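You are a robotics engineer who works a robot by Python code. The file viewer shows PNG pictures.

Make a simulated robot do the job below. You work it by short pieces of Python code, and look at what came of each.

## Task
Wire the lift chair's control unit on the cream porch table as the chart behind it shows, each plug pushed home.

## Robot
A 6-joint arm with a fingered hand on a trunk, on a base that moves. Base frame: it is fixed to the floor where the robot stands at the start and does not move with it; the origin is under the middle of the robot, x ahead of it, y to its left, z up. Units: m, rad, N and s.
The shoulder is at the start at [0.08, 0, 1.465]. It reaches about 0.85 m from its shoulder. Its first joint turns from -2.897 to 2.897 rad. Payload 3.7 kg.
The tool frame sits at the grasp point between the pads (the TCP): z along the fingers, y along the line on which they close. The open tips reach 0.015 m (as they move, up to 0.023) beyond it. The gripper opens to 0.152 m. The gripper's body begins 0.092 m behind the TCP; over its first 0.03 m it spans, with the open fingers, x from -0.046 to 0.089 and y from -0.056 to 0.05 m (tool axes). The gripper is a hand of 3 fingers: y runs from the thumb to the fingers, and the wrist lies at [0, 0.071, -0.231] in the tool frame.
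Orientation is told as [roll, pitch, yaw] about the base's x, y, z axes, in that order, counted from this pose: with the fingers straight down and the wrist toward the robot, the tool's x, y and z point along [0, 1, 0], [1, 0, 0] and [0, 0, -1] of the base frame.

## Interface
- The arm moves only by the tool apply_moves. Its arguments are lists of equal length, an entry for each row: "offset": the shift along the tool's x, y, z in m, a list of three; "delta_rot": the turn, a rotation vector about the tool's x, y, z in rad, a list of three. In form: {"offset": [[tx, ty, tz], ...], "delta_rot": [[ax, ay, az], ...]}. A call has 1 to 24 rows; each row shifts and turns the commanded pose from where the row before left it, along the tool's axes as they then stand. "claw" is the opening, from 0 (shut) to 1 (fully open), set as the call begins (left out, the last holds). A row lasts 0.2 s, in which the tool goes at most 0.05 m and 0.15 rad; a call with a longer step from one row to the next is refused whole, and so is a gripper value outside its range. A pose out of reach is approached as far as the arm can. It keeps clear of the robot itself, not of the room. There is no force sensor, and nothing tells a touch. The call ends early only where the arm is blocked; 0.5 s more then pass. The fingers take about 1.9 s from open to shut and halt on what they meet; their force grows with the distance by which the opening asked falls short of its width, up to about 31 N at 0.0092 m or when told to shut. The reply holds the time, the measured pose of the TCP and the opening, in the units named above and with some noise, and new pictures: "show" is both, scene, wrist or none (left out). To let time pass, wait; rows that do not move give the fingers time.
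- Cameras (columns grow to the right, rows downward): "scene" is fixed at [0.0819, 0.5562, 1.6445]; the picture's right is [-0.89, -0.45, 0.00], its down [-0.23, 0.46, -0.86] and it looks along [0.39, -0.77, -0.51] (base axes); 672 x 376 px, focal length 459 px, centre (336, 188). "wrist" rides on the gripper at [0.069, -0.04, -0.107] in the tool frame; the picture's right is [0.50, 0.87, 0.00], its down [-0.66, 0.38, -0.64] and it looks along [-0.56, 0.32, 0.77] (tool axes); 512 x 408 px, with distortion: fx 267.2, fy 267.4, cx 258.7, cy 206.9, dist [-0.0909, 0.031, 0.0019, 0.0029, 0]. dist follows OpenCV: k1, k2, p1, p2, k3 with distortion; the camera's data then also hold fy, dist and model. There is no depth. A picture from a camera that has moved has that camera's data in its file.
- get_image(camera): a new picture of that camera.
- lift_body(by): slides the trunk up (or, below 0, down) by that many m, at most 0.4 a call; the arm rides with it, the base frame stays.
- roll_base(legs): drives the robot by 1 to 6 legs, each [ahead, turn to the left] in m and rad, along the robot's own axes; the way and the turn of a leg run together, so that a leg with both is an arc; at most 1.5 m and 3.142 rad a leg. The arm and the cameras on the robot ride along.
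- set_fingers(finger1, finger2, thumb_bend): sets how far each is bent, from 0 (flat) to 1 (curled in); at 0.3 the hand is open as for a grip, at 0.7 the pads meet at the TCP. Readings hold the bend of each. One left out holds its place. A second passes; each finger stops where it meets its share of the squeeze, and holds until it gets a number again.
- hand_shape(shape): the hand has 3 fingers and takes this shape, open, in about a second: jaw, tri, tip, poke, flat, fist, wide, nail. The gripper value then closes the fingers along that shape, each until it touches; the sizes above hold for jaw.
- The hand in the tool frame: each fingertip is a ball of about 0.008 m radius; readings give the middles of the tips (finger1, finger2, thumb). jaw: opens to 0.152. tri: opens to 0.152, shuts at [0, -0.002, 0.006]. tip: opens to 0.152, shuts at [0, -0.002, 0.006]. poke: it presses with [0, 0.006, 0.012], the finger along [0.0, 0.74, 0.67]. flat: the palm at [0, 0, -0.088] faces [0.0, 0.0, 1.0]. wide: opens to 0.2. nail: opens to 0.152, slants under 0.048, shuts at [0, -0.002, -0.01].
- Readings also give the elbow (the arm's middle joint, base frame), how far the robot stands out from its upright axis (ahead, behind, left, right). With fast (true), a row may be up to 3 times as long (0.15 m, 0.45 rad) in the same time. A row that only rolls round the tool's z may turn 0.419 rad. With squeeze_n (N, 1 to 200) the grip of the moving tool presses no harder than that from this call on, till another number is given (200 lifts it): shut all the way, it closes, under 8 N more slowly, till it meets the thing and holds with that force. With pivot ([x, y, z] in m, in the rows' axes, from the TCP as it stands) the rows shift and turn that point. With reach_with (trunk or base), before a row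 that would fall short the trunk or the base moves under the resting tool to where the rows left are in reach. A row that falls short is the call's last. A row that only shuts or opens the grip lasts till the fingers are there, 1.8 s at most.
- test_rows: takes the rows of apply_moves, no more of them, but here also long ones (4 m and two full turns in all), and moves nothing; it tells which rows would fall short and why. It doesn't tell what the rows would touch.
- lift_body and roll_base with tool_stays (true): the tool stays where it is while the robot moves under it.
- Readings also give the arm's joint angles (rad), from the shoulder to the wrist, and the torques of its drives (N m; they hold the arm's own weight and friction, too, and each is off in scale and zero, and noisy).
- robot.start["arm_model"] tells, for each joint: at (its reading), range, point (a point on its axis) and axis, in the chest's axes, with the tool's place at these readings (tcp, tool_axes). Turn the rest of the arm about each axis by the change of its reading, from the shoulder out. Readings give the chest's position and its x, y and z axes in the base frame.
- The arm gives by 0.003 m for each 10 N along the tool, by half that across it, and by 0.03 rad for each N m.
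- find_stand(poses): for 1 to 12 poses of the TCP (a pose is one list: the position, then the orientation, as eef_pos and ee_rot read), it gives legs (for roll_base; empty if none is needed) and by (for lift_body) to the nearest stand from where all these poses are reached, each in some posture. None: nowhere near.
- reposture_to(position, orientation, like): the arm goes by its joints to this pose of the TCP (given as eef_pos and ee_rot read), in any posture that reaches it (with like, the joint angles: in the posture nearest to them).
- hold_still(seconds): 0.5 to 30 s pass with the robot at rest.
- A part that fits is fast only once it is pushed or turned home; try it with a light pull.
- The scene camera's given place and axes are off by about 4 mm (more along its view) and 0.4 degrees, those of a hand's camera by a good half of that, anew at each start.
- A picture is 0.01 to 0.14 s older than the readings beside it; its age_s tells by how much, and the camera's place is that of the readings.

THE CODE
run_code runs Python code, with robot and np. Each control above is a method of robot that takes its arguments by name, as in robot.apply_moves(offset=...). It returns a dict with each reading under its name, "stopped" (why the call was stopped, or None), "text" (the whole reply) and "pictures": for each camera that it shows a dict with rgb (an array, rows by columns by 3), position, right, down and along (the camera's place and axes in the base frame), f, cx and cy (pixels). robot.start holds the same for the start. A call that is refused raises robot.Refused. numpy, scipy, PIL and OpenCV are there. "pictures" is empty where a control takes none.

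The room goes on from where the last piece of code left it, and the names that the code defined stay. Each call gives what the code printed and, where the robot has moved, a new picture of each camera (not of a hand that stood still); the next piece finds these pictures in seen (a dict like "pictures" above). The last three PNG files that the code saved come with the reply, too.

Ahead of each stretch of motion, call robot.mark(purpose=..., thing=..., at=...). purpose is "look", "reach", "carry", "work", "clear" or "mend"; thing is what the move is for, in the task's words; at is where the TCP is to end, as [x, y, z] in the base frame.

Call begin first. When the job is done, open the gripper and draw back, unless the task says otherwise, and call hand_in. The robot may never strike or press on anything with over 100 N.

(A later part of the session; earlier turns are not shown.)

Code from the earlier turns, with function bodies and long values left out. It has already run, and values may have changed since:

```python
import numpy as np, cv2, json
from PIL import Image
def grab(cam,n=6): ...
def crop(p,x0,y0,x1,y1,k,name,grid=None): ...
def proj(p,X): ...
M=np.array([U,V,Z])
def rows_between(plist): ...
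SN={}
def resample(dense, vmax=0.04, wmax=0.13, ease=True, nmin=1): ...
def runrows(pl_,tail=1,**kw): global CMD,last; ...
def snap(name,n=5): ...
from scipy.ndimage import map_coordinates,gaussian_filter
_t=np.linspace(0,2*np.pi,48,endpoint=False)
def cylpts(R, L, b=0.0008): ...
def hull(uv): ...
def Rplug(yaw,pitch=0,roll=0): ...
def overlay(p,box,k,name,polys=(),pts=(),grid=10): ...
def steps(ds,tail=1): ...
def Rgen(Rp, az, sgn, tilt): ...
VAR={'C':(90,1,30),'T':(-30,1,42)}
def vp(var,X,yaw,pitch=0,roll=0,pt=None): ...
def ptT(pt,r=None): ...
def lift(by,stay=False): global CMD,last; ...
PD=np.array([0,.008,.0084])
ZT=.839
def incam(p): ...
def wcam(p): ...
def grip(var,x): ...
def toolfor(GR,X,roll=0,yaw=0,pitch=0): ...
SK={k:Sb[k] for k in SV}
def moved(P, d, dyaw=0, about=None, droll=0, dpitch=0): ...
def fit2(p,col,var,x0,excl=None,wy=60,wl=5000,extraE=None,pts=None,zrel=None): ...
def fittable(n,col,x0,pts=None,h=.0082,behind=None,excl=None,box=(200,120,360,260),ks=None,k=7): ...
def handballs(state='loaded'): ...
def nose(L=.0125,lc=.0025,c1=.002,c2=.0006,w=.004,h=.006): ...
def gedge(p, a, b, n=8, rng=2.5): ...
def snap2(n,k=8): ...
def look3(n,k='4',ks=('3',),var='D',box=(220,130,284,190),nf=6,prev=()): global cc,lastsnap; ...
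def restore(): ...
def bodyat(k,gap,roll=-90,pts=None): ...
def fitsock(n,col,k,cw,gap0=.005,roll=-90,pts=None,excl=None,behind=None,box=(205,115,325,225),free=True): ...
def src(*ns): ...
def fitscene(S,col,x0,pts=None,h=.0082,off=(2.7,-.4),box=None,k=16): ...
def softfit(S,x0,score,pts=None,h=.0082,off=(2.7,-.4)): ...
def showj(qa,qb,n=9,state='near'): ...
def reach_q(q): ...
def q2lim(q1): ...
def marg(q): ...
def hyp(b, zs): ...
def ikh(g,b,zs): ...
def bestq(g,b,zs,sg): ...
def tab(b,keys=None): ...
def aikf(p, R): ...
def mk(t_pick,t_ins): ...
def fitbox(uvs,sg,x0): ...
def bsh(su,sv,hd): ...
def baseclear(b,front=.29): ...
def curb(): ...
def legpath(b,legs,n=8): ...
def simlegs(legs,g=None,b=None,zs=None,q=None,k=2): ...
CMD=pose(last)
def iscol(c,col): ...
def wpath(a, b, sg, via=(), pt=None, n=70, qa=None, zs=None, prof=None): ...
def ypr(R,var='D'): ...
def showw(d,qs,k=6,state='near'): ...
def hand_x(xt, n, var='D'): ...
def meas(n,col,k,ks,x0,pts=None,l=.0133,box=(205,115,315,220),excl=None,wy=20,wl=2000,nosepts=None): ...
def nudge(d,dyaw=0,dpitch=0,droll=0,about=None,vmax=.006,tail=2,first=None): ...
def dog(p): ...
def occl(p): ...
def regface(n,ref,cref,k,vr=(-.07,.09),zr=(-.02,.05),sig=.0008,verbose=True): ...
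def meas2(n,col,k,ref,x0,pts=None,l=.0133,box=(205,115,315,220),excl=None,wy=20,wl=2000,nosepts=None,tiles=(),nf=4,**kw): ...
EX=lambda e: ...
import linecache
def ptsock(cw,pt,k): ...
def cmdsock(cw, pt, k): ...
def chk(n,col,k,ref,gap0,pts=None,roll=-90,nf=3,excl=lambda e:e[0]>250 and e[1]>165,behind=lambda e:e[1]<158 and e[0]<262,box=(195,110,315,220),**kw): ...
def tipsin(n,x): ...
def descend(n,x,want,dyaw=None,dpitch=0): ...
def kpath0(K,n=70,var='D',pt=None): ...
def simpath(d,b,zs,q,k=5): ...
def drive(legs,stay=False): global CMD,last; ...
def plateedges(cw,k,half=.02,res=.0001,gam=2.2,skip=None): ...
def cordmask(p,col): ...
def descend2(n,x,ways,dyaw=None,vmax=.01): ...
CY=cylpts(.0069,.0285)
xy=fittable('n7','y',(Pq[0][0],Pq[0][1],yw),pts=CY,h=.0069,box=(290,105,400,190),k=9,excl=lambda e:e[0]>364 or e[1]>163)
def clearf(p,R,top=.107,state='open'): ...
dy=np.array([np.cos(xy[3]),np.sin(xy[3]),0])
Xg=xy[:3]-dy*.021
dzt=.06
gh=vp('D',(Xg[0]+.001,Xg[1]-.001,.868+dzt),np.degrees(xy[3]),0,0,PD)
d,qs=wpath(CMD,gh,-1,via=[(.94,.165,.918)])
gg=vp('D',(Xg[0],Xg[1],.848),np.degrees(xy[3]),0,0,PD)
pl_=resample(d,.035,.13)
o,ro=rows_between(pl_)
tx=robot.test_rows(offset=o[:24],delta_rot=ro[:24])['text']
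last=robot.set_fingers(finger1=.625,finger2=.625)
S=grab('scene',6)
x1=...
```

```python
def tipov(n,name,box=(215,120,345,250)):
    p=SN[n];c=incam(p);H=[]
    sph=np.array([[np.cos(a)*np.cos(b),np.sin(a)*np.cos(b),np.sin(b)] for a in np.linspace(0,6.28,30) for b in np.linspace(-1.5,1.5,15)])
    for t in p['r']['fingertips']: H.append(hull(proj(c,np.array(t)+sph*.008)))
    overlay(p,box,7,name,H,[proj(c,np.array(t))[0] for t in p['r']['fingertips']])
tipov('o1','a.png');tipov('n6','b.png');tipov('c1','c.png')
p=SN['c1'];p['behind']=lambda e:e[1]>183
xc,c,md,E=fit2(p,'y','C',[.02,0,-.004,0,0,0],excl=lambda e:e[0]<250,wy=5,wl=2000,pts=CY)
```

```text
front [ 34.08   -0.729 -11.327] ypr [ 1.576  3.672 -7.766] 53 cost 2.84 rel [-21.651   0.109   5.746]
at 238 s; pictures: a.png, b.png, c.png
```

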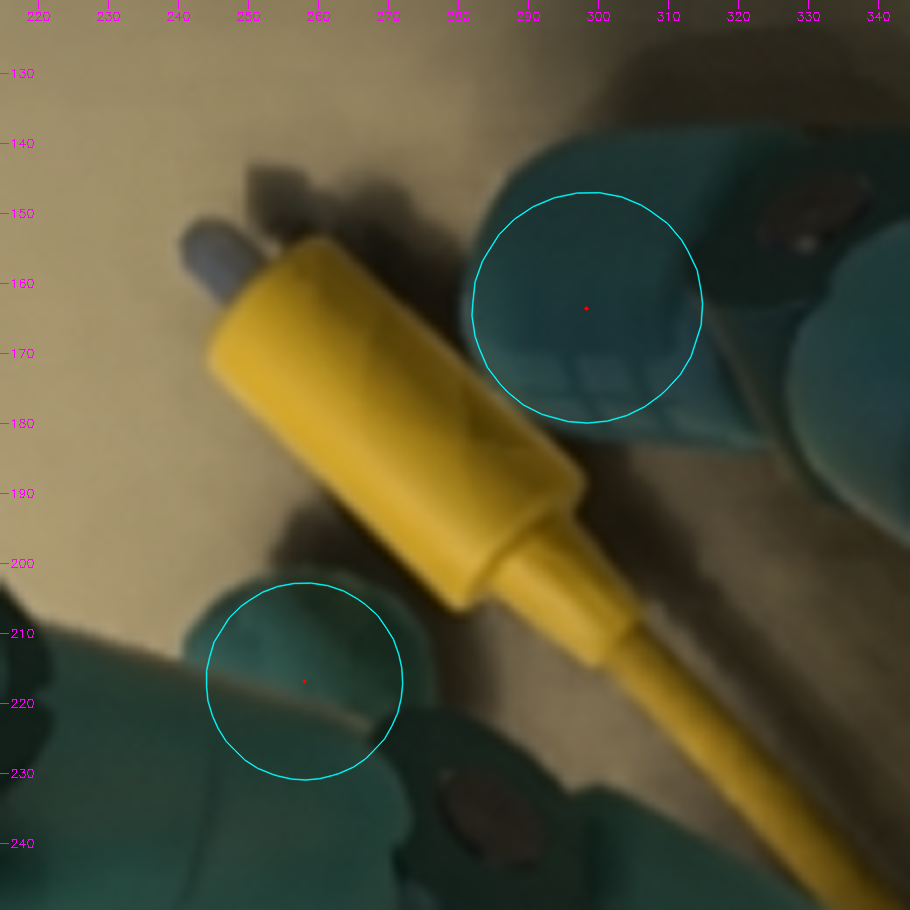

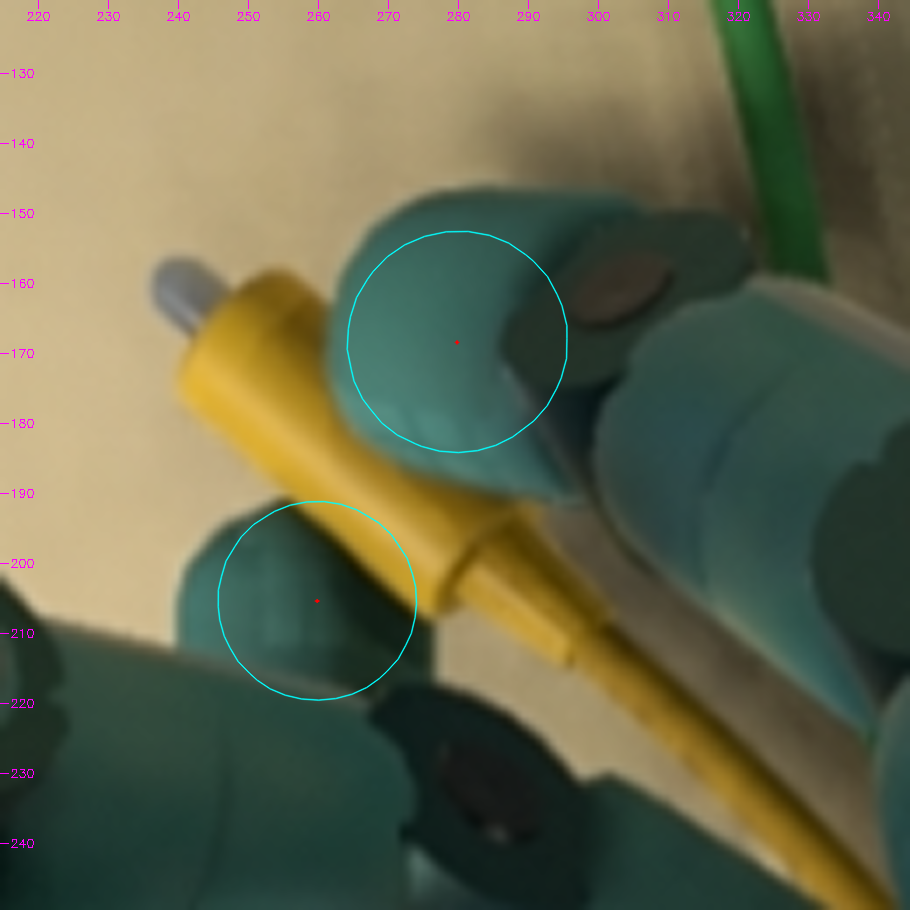

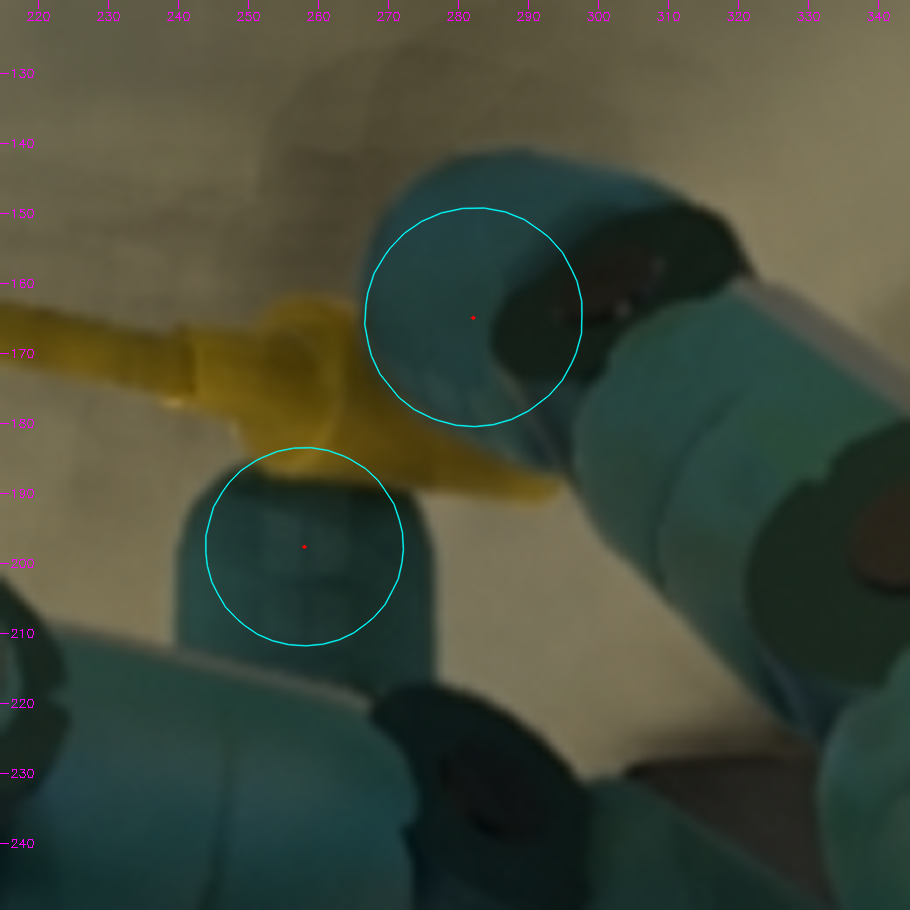

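```python
last=robot.set_fingers(finger1=.70,finger2=.70);print(last['t'],last['bend'],last['fingertips'],last['joint torques'])
snap('o2',2)
steps([[0,0,.006],[0,0,.008],[-.001,.001,.008]],tail=1)
snap('o3',2);print(last['bend'],last['fingertips'])
def inhand(n,x0,col='y',name='a.png',wy=5,wl=2000):
    p=SN[n];p['behind']=lambda e:(e[1]>183 and e[0]<280)
    x,c,md,E=fit2(p,col,'D',x0,excl=lambda e:e[0]>280 and e[1]>170,wy=wy,wl=wl,pts=CY)
    overlay(p,(215,125,315,225),9,name,[hull(proj(c,md(x)))],list(E));return x
xh=inhand('o2',[.018,.001,-.0155,0,0,0],name='b.png');xh=inhand('o3',xh)
```

```text
238.9 [0.65, 0.65, 1.0] [[0.0139, 0.0086, 0.0085], [-0.0144, 0.0086, 0.0081], [-0.0005, 0.0292, -0.0398]] [-0.82, 11.56, -1.92, 5.11, -0.27, -0.07, 0.03]
t 240.1 err mm(uvz) [-2.  -0.3 -0.9] rot deg [-0.13 -0.09  0.13] q [1.131, 0.576, 0.0, 1.038, 1.232, -0.812, 1.836]
[0.65, 0.65, 0.99] [[0.0125, 0.0087, 0.0103], [-0.0143, 0.0084, 0.0099], [-0.0005, 0.0292, -0.0398]]
front [ 17.369  -0.428 -13.221] ypr [-2.731  5.103  2.772] 65 cost 0.71 rel [-18.848  -0.081   3.082]
Traceback (most recent call last):
  File "code206", line 8, in inhand
    x,c,md,E=fit2(p,col,'D',x0,excl=lambda e:e[0]>280 and e[1]>170,wy=wy,wl=wl,pts=CY)
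             ~~~~^^^^^^^^^^^^^^^^^^^^^^^^^^^^^^^^^^^^^^^^^^^^^^^^^^^^^^^^^^^^^^^^^^^^^
  File "code78", line 16, in fit2
    o=least_squares(f,x,x_scale='jac');x=o.x
  File "code78", line 12, in f
    r_=[sdist(hull(proj(c,md(x))),E)]
        ~~~~~^^^^^^^^^^^^^^^^^^^^^^^
  File "code21", line 20, in sdist
    return (Q@N.T-(H*N).sum(1)).max(1)
            ~^~~~
ValueError: matmul: Input operand 1 has a mismatch in its core dimension 0, with gufunc signature (n?,k),(k,m?)->(n?,m?) (size 2 is different from 0)
at 240 s; pictures: scene, wrist, b.png
```

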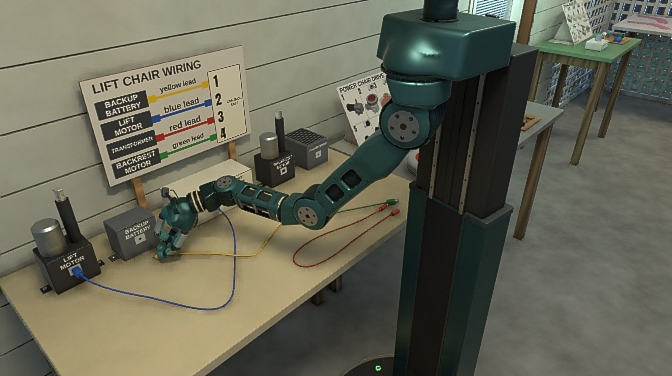

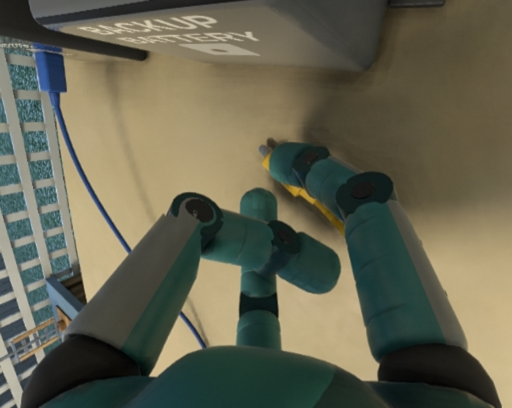

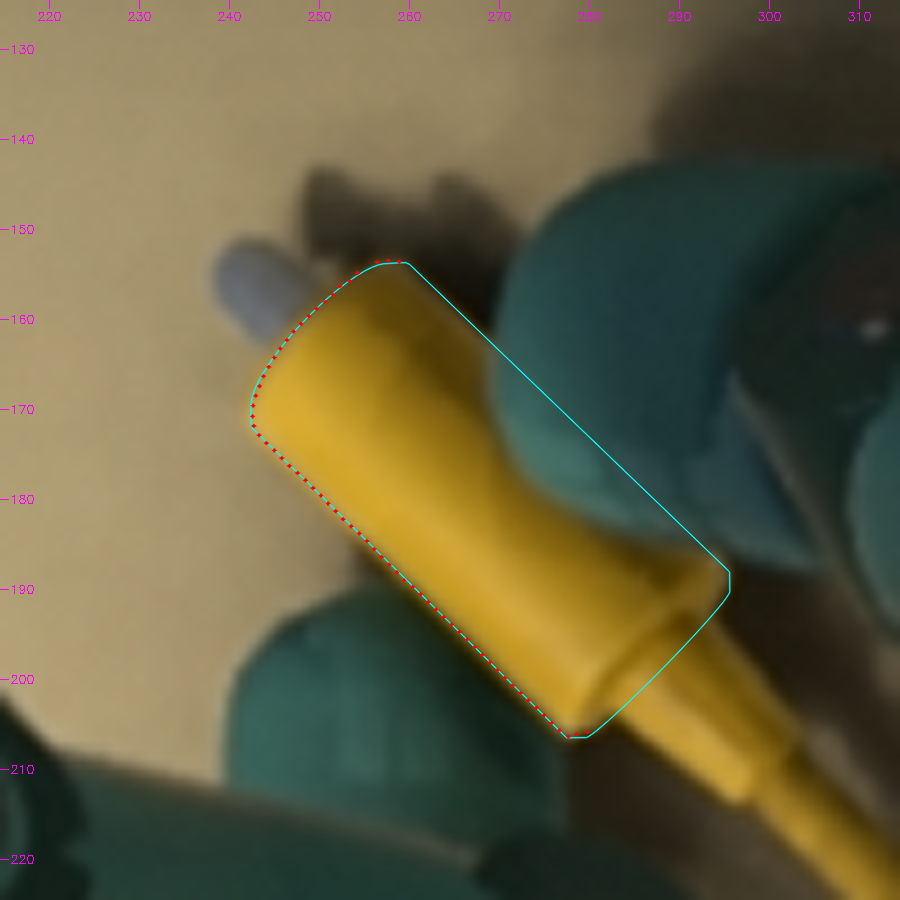

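```python
steps([[.0015,-.0006,-.007],[0,0,-.006],[0,0,-.005]],tail=1)
snap('o4',3);x1=fittable('o4','y',(x1[0],x1[1]+.001,np.degrees(x1[3])),pts=CY,h=.0069,box=(215,115,325,225),k=9,excl=lambda e:e[0]>280 and e[1]>170,behind=lambda e:e[1]>183 and e[0]<280)
print(ptT(np.array(last['fingertips'])[:2].mean(0)),last['joint torques'],last['fingertips'],last['bend'])
```

```text
t 241.3 err mm(uvz) [-2.1 -2.8  2.8] rot deg [-0.05 -0.18  0.04] q [1.136, 0.588, 0.0, 0.955, 1.302, -0.792, 1.74]
front [0.953 0.17  0.846] yaw 60.3 61 0.11
tips in plug frame [[-16.2, -13.1, 4.4], [-17.7, 12.0, 3.8], [-65.5, -1.4, 30.7]]
[0.945 0.155 0.85 ] [-0.59, 13.04, -1.9, 6.29, 0.01, 0.07, -0.02] [[0.0121, 0.0068, 0.0112], [-0.013, 0.0079, 0.011], [-0.0005, 0.0292, -0.0398]] [0.65, 0.64, 1.0]
at 241 s; pictures: scene, wrist, a.png
```

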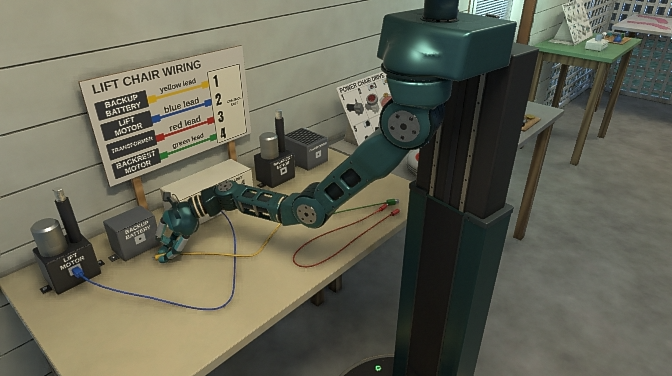

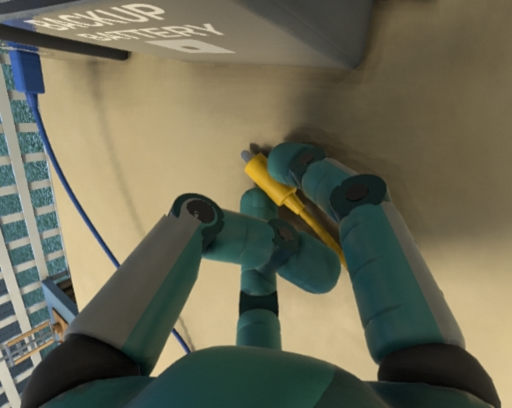

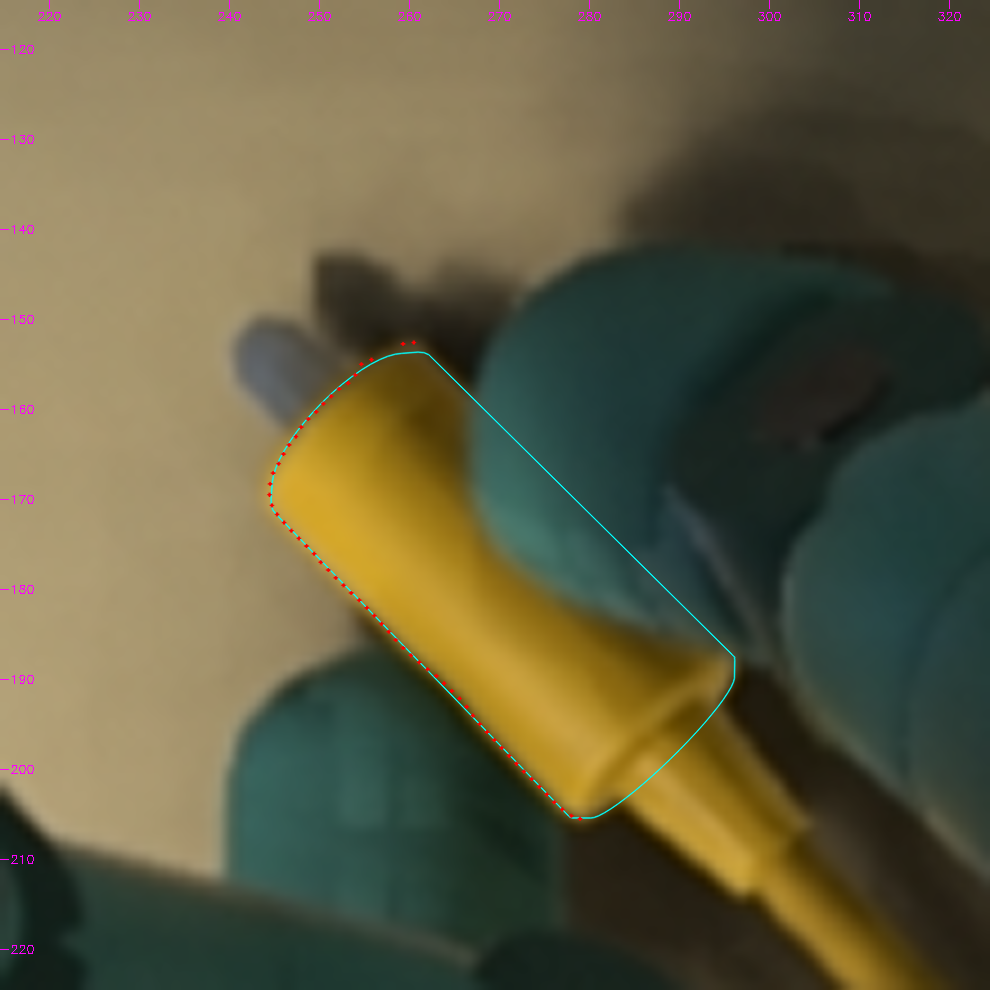

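```python
steps([[0,0,-.0022]],tail=0);print(ptT(np.array(last['fingertips'])[:2].mean(0)),last['joint torques'],last['fingertips'])
last=robot.set_fingers(finger1=.71,finger2=.71);print(last['t'],last['bend'],last['fingertips'],last['joint torques'],ptT(np.array(last['fingertips'])[:2].mean(0)))
snap('o5',2)
steps([[0,0,.006],[0,0,.008],[-.001,.001,.008]],tail=1)
snap('o6',2);print(last['bend'],last['fingertips'])
xh=inhand('o5',[.018,.001,-.0155,0,0,0],name='b.png')
try: xh=inhand('o6',xh)
except Exception as e: print('no fit')
```

```text
t 241.8 err mm(uvz) [-2.2 -3.   4.9] rot deg [ 0.01 -0.31  0.08] q [1.136, 0.59, 0.0, 0.949, 1.307, -0.792, 1.733]
[0.945 0.155 0.85 ] [-0.13, 12.03, -1.87, 5.45, -0.22, 0.14, -0.1] [[0.0121, 0.0068, 0.0112], [-0.0126, 0.0068, 0.0116], [-0.0005, 0.0292, -0.0398]]
242.9 [0.65, 0.65, 0.99] [[0.0129, 0.0078, 0.009], [-0.0139, 0.0069, 0.0097], [-0.0005, 0.0292, -0.0398]] [-0.08, 12.83, -1.92, 5.89, -0.08, 0.05, -0.02] [0.945 0.155 0.85 ]
t 244.0 err mm(uvz) [-0.9 -2.5 -1.8] rot deg [-0.13 -0.09  0.01] q [1.134, 0.574, 0.0, 1.049, 1.227, -0.817, 1.845]
[0.66, 0.66, 1.0] [[0.012, 0.0085, 0.0083], [-0.0129, 0.0079, 0.0079], [-0.0005, 0.0292, -0.0398]]
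front [ 17.08   -0.893 -14.527] ypr [-4.979  4.355  1.769] 63 cost 0.62 rel [-16.922   0.023   3.932]
front [ 16.263   0.269 -14.308] ypr [-2.71   6.268  6.636] 71 cost 1.66 rel [-17.307  -0.099   4.839]
at 244 s; pictures: scene, wrist, b.png, a.png
```

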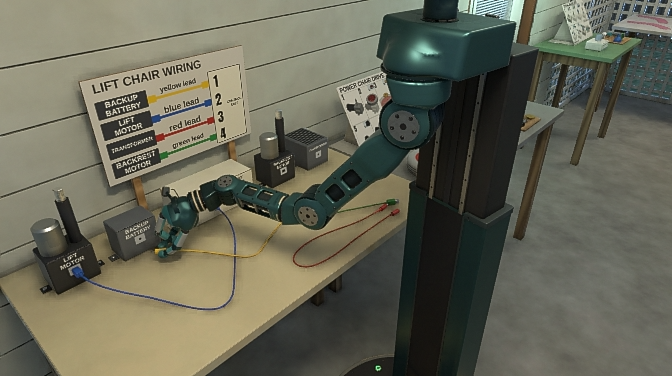

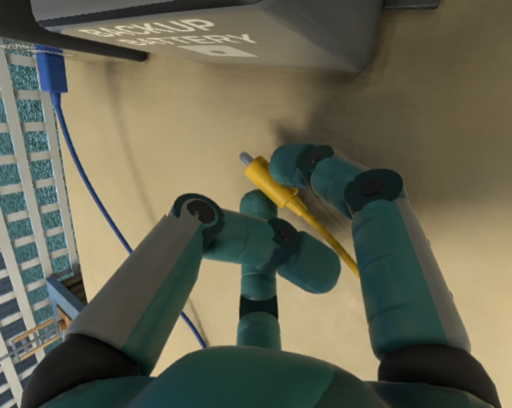

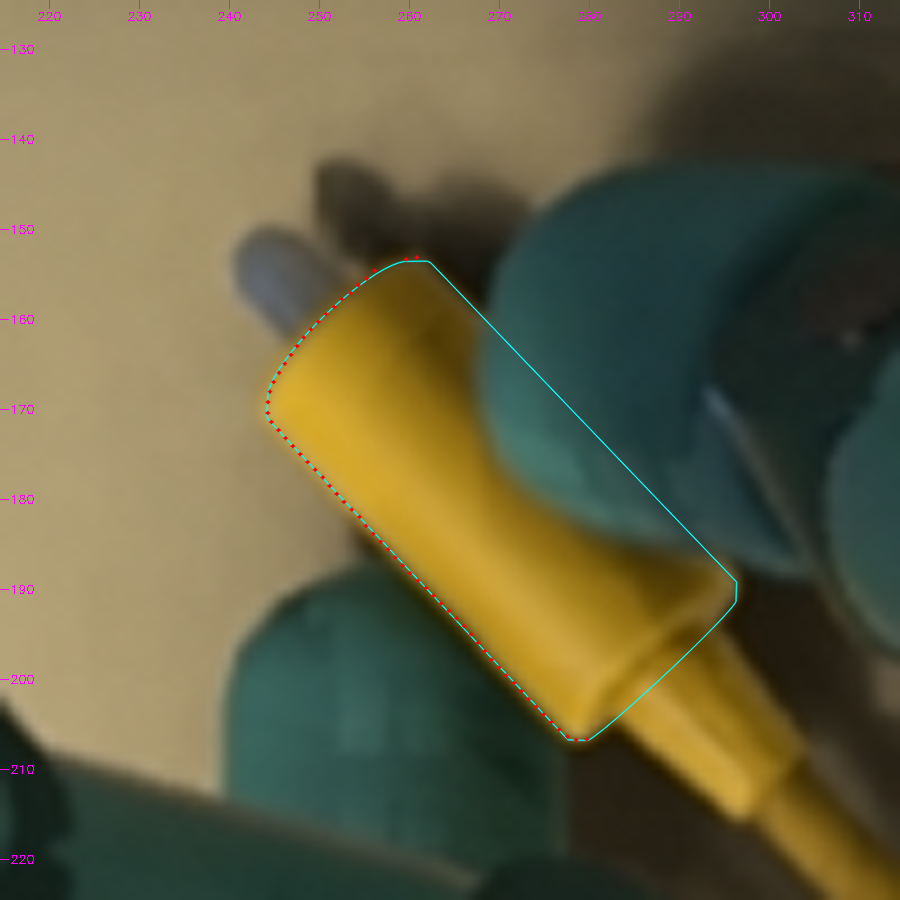

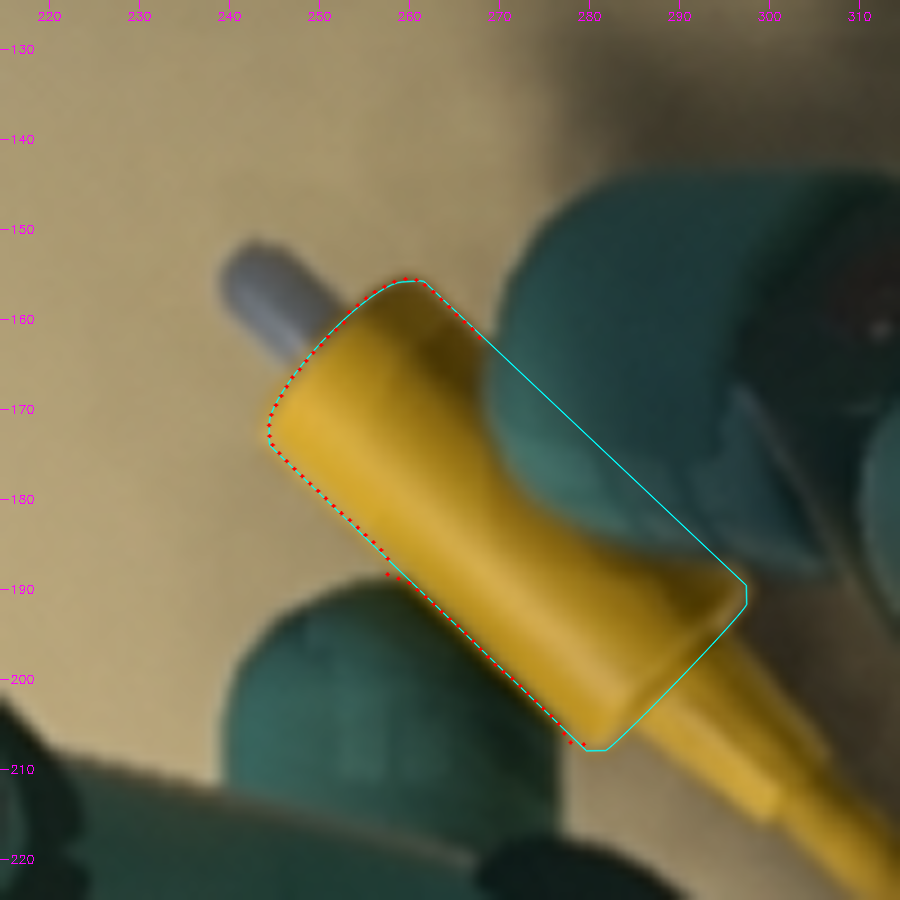

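```python
def axprof(p,c,md,x,s0=-.05,s1=.014,n=129):
    s_=np.linspace(s0,s1,n);uv=proj(c,md(x,np.c_[s_,0*s_,0*s_]))
    return s_,np.stack([map_coordinates(p['rgb'][...,i].astype(float),uv.T[::-1],order=3) for i in range(3)],1)
def strip(p,c,md,x,k=12):
    # picture resampled in the plane through the plug's axis that faces the camera (mm grid)
    O=md(x,np.zeros((1,3)))[0];a=md(x,np.array([[1.,0,0]]))[0]-O;v_=O-a*.015-c['position'];b=np.cross(a,v_);b/=np.linalg.norm(b)
    s_=np.arange(-50,15,1/k);t_=np.arange(-11,11,1/k);S_,T_=np.meshgrid(s_,t_)
    uv=proj(c,O+(S_.ravel()[:,None]*a+T_.ravel()[:,None]*b)*1e-3).astype(np.float32)
    im=cv2.remap(p['rgb'],uv[:,0].reshape(S_.shape),uv[:,1].reshape(S_.shape),cv2.INTER_CUBIC).astype(float)
    im=np.clip(im*255/np.percentile(im,99),0,255).astype(np.uint8).copy()
    for s in range(-50,15,5): cv2.line(im,(int((s+50)*k),0),(int((s+50)*k),14),(255,0,255),1);cv2.putText(im,str(s),(int((s+50)*k)-8,28),0,.4,(255,0,255),1)
    cv2.line(im,(0,11*k),(30,11*k),(0,255,255),1);cv2.line(im,(im.shape[1]-30,11*k),(im.shape[1],11*k),(0,255,255),1)
    print('sin tilt',round(float(a@v_/np.linalg.norm(v_)),3));return im
mdT=lambda x,pp:(pp@Rplug(x[3]).T+x[:3])@M
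G_=Rgen(np.eye(3),*VAR['D']);mdH=lambda x,pp:(pp@Rplug(*x[3:6]).T+x[:3])@G_
xo1=fittable('o1','y',(.954,.171,61.4),pts=CY,h=.0069,box=(215,115,325,225),k=9,excl=lambda e:e[0]>285 and e[1]>195)
xn4=fittable('n4','y',(.794,-.216,68.5),pts=CY,h=.0069,box=(215,115,325,225),k=9,excl=lambda e:e[0]>285 and e[1]>195)
Image.fromarray(np.vstack([strip(SN['o1'],wcam(SN['o1']),mdT,xo1),strip(SN['n4'],wcam(SN['n4']),mdT,xn4),strip(SN['o5'],incam(SN['o5']),mdH,hand_x(x1,'o4')),strip(SN['o6'],incam(SN['o6']),mdH,xh)])).save('a.png')
```

```text
front [0.954 0.171 0.846] yaw 61.4 50 0.12
tips in plug frame [[-21.7, -19.3, 3.7], [-22.2, 20.5, 3.8], [-64.4, 0.5, 28.9]]
front [ 0.794 -0.216  0.846] yaw 68.5 60 0.12
tips in plug frame [[-18.7, -16.2, 4.9], [-20.3, 21.3, 3.3], [-63.1, -0.5, 28.8]]
sin tilt 0.251
sin tilt 0.231
sin tilt 0.245
sin tilt 0.129
at 244 s; pictures: a.png
```

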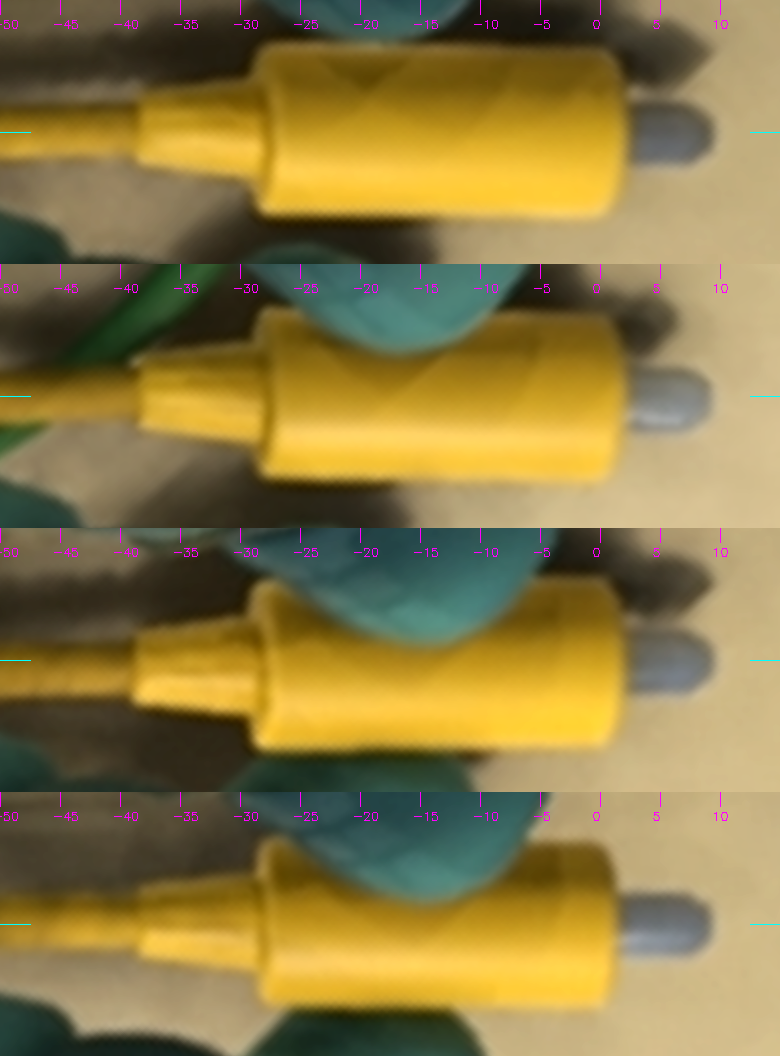

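```python
CY=cylpts(.007,.028);LP=.0094
PINP=np.concatenate([np.c_[np.full(48,x_),r_*np.cos(_t),r_*np.sin(_t)] for x_,r_ in[(0,.00275)]+[(LP-.00275+.00275*np.sin(a),.00275*np.cos(a)+1e-5) for a in np.linspace(0,1.57,7)]])
xq=xh.copy();xq[3:]=np.radians([-3.4,7.5,0]);GR=grip('D',xq)
gs=toolfor(GR,SK['BB']+[-.026,0,.001],roll=12);print(ypr(gs[1]),M@(gs[0]+gs[1]@PD),clearf(*gs,top=.095,state='loaded'),clearf(*moved(gs,(.024,0,0)),top=.095,state='loaded'))
d,qs=wpath(CMD,gs,1,via=[(.94,.165,.888)],prof=([0,.9,1],[0,.96,1]));showw(d,qs,k=14,state='loaded');print([clearf(*g,top=.095)['fing'] for g in d[::7]])
print(bestq(moved(gs,(.03,0,0)),curb(),last['chest position'][2],1))
pl_=resample(d,.03,.12);o,ro=rows_between(pl_);tx=robot.test_rows(offset=o[:24],delta_rot=ro[:24])['text'];print(len(o),tx[:200])
if tx.startswith('every'):
    robot.mark(purpose='carry',thing='yellow lead plug to the backup battery socket',at=gs[0].tolist())
    runrows(pl_,tail=1)
    snap('o7',4);print(last['bend'],last['fingertips']);crop(SN['o7'],190,90,330,230,7,'b.png',10)
```

```text
[ 4.9 -6.6 12.5] [0.962 0.177 0.895] {'fing': 32, 'thumb': 28, 'b': 74, 'c': 70, 'w': 104} {'fing': 8, 'thumb': 6, 'b': 60, 'c': 58, 'w': 86}
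margin 0.26
[ 1.13  0.59  1.02  1.24 -0.81  1.83] [0.945 0.157 0.869] [61.3 -0.   0. ] {'f': 21, 'b': 90, 'c': 136, 'w': 114}
[ 1.03  0.36  1.24  1.59 -0.34  1.58] [0.941 0.16  0.879] [42.2 14.3  1.1] {'f': 32, 'b': 80, 'c': 132, 'w': 93}
[0.91 0.33 1.31 1.88 0.04 1.38] [0.94  0.164 0.887] [26.3 15.1  7. ] {'f': 38, 'b': 82, 'c': 131, 'w': 96}
[0.83 0.38 1.32 2.1  0.34 1.22] [0.942 0.168 0.891] [15.3  9.3 11.4] {'f': 41, 'b': 92, 'c': 134, 'w': 118}
[0.8  0.48 1.27 2.27 0.56 1.1 ] [0.95  0.172 0.894] [ 8.5  1.1 13.1] {'f': 43, 'b': 104, 'c': 140, 'w': 134}
[0.8  0.61 1.15 2.38 0.7  1.03] [0.962 0.177 0.895] [ 4.9 -6.6 12.5] {'f': 44, 'b': 115, 'c': 146, 'w': 146}
[25, 34, 42, 46, 49, 51, 52, 50, 47, 43]
(np.float64(0.34681316731950673), array([0.838, 0.707, 0.   , 0.961, 2.33 , 0.613, 1.092]))
12 every row is in reach
fingertips at the last pose, as now bent (base frame): [[0.97, -0.095, 0.893], [0.975, -0.07, 0.899], [0.929, -0.08, 0.925]]
t 247.0 err mm(uvz) [-2.  -0.8  0.2] rot deg [ 0.08 -0.12 -0.05] q [0.803, 0.602, 0.0, 1.164, 2.379, 0.707, 1.025]
[0.67, 0.67, 1.0] [[0.0121, 0.0071, 0.0073], [-0.0122, 0.0069, 0.0071], [0.0, 0.0291, -0.0409]]
at 247 s; pictures: scene, wrist, b.png
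```

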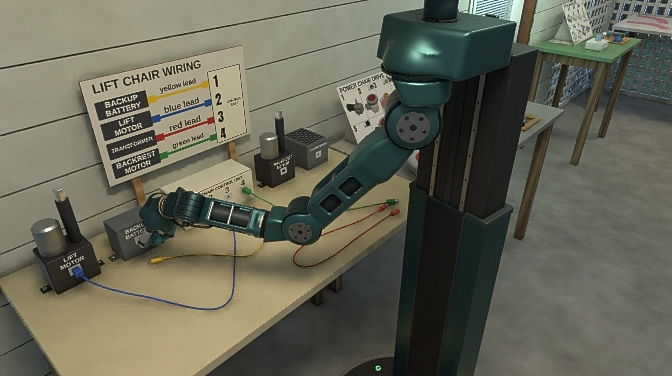

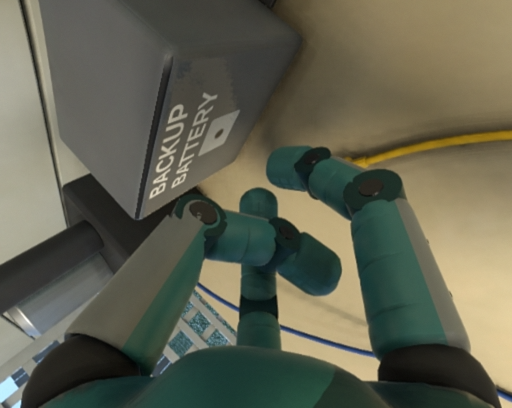

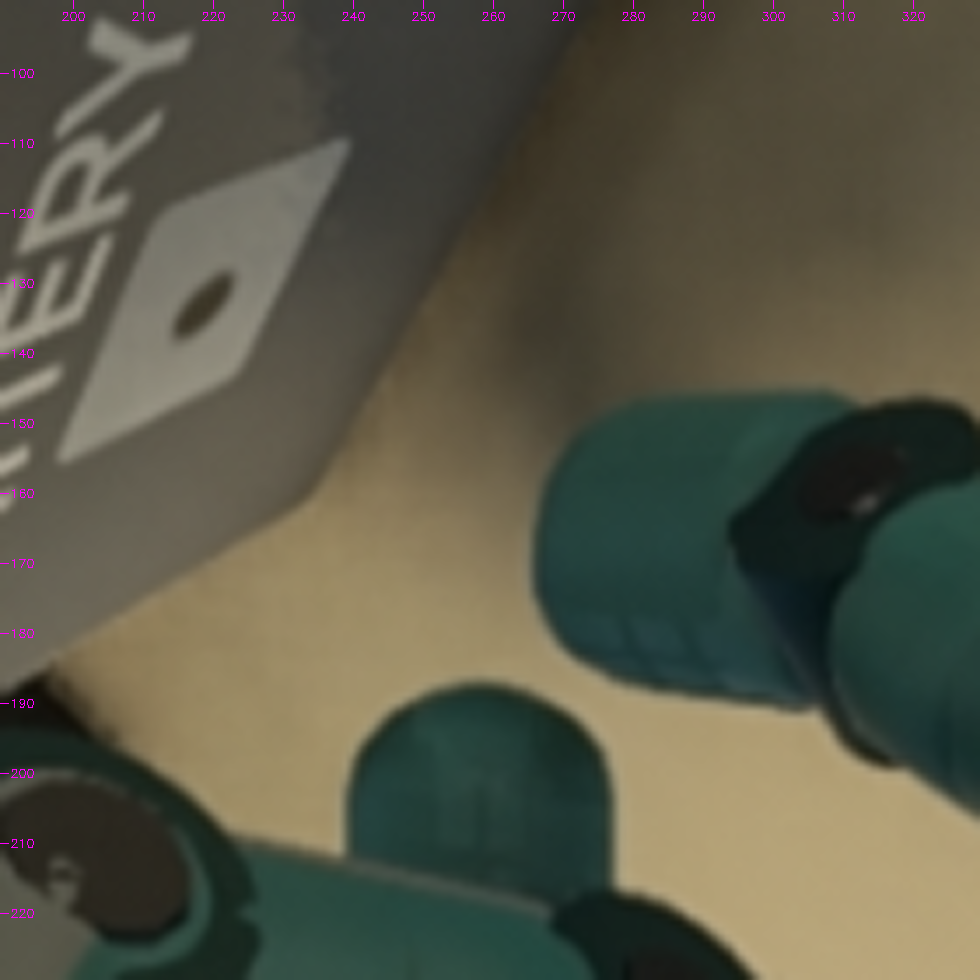

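```python
for n,x0 in(('b1',(.773,-.205,90)),('b2',(.773,-.205,90)),('b3',(.773,-.205,90)),('c2',(.89,-.38,0)),('c3',(.89,-.38,0))):
    try:
        r=SN[n]['r'];print(n,r['t'],r['bend'],r['fingertips'][:2],r['joint torques'],np.round(ptT(np.array(r['fingertips'])[:2].mean(0),r),4))
        fittable(n,'y',x0,pts=CY,h=.007,box=(215,125,335,225),k=5,behind=lambda e:e[1]>183,excl=lambda e:e[0]<248)
        Image.open('a.png').save(f'/tmp/{n}.png')
    except Exception as e: print('fail',e)
import os
ims=[np.array(Image.open(f'/tmp/{n}.png')) for n in('b1','b2','b3','c2','c3') if os.path.exists(f'/tmp/{n}.png')]
while len(ims)<6: ims.append(ims[0]*0)
Image.fromarray(np.vstack([np.hstack(ims[:3]),np.hstack(ims[3:])])).save('a.png')
for n in('f3','f4','f5','h2','h3','h4'):
    r=SN[n]['r'];print(n,r['bend'],r['fingertips'][:2])
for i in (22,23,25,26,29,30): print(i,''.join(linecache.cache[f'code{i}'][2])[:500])
```

```text
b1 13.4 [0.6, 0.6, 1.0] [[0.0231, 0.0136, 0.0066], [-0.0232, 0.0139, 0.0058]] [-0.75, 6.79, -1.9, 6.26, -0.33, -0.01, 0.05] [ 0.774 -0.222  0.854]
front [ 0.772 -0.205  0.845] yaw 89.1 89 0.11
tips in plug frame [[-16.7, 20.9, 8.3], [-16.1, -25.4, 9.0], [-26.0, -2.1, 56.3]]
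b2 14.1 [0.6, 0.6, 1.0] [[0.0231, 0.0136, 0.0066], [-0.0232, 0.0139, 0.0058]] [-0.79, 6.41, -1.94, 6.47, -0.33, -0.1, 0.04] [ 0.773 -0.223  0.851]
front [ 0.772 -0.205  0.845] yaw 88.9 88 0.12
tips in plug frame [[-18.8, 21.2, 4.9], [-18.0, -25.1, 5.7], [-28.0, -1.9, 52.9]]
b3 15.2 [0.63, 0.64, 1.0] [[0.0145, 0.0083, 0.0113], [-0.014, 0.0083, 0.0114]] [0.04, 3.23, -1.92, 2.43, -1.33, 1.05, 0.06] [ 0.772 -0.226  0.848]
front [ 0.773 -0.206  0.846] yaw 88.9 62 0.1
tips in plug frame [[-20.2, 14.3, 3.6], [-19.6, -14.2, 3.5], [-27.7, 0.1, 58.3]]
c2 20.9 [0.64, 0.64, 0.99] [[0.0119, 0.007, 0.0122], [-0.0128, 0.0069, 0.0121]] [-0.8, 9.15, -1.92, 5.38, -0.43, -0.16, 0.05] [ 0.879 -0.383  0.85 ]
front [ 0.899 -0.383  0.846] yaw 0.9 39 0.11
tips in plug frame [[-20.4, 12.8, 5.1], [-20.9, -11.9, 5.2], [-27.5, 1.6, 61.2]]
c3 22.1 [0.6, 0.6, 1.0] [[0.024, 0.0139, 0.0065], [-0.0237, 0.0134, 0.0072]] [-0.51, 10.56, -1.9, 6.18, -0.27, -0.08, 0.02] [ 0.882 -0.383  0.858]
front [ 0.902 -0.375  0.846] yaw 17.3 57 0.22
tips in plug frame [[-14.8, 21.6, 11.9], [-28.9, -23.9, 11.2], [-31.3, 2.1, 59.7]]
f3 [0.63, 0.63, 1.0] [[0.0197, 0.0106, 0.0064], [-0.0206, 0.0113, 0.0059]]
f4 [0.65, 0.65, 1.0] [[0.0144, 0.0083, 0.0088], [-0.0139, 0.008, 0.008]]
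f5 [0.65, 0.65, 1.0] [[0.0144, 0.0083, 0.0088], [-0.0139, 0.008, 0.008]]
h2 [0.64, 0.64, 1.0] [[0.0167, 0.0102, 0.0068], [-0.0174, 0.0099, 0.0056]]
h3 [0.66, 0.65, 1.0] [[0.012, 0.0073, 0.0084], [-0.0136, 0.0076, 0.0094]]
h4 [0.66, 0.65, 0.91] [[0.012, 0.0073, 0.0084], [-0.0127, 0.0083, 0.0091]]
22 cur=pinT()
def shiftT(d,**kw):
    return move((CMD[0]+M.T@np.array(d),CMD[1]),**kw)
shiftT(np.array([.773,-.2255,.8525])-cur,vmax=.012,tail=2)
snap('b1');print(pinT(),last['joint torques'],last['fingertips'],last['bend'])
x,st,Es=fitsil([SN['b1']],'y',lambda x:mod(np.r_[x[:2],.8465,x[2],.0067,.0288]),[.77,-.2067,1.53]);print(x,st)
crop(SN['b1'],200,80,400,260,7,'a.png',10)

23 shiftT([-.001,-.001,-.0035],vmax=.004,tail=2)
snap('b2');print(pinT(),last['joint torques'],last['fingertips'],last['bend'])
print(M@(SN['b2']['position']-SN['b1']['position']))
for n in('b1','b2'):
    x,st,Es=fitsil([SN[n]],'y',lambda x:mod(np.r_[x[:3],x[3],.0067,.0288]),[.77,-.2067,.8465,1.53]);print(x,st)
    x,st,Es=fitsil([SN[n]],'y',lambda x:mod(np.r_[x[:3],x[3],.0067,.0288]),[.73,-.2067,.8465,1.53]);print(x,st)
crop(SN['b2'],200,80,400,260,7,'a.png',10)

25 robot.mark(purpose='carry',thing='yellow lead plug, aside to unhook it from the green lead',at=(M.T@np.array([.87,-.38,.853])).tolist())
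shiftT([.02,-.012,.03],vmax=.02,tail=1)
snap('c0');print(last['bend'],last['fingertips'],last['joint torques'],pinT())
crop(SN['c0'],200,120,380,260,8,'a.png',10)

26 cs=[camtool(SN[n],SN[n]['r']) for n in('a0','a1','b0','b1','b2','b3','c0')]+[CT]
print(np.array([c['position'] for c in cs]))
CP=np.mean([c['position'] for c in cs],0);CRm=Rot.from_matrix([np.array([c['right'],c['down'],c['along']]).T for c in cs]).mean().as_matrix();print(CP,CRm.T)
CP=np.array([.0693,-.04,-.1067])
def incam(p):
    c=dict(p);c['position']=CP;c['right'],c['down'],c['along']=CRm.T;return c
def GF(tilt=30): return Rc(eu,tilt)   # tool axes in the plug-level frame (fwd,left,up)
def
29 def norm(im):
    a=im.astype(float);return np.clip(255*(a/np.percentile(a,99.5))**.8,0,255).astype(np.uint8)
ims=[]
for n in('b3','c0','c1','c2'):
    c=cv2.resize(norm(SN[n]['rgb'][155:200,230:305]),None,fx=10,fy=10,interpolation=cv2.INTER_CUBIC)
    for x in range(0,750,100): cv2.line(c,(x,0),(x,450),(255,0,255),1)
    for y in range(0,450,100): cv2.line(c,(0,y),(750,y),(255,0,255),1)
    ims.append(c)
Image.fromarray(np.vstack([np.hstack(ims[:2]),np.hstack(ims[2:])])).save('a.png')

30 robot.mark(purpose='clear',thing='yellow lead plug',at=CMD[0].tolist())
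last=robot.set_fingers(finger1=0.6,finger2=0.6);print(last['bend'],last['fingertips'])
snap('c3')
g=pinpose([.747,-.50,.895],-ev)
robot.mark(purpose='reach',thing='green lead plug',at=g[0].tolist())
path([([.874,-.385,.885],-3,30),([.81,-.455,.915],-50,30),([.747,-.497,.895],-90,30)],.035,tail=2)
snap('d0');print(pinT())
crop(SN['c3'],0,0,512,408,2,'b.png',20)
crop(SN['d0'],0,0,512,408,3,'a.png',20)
at 247 s; pictures: c2.png, c3.png, a.png
```

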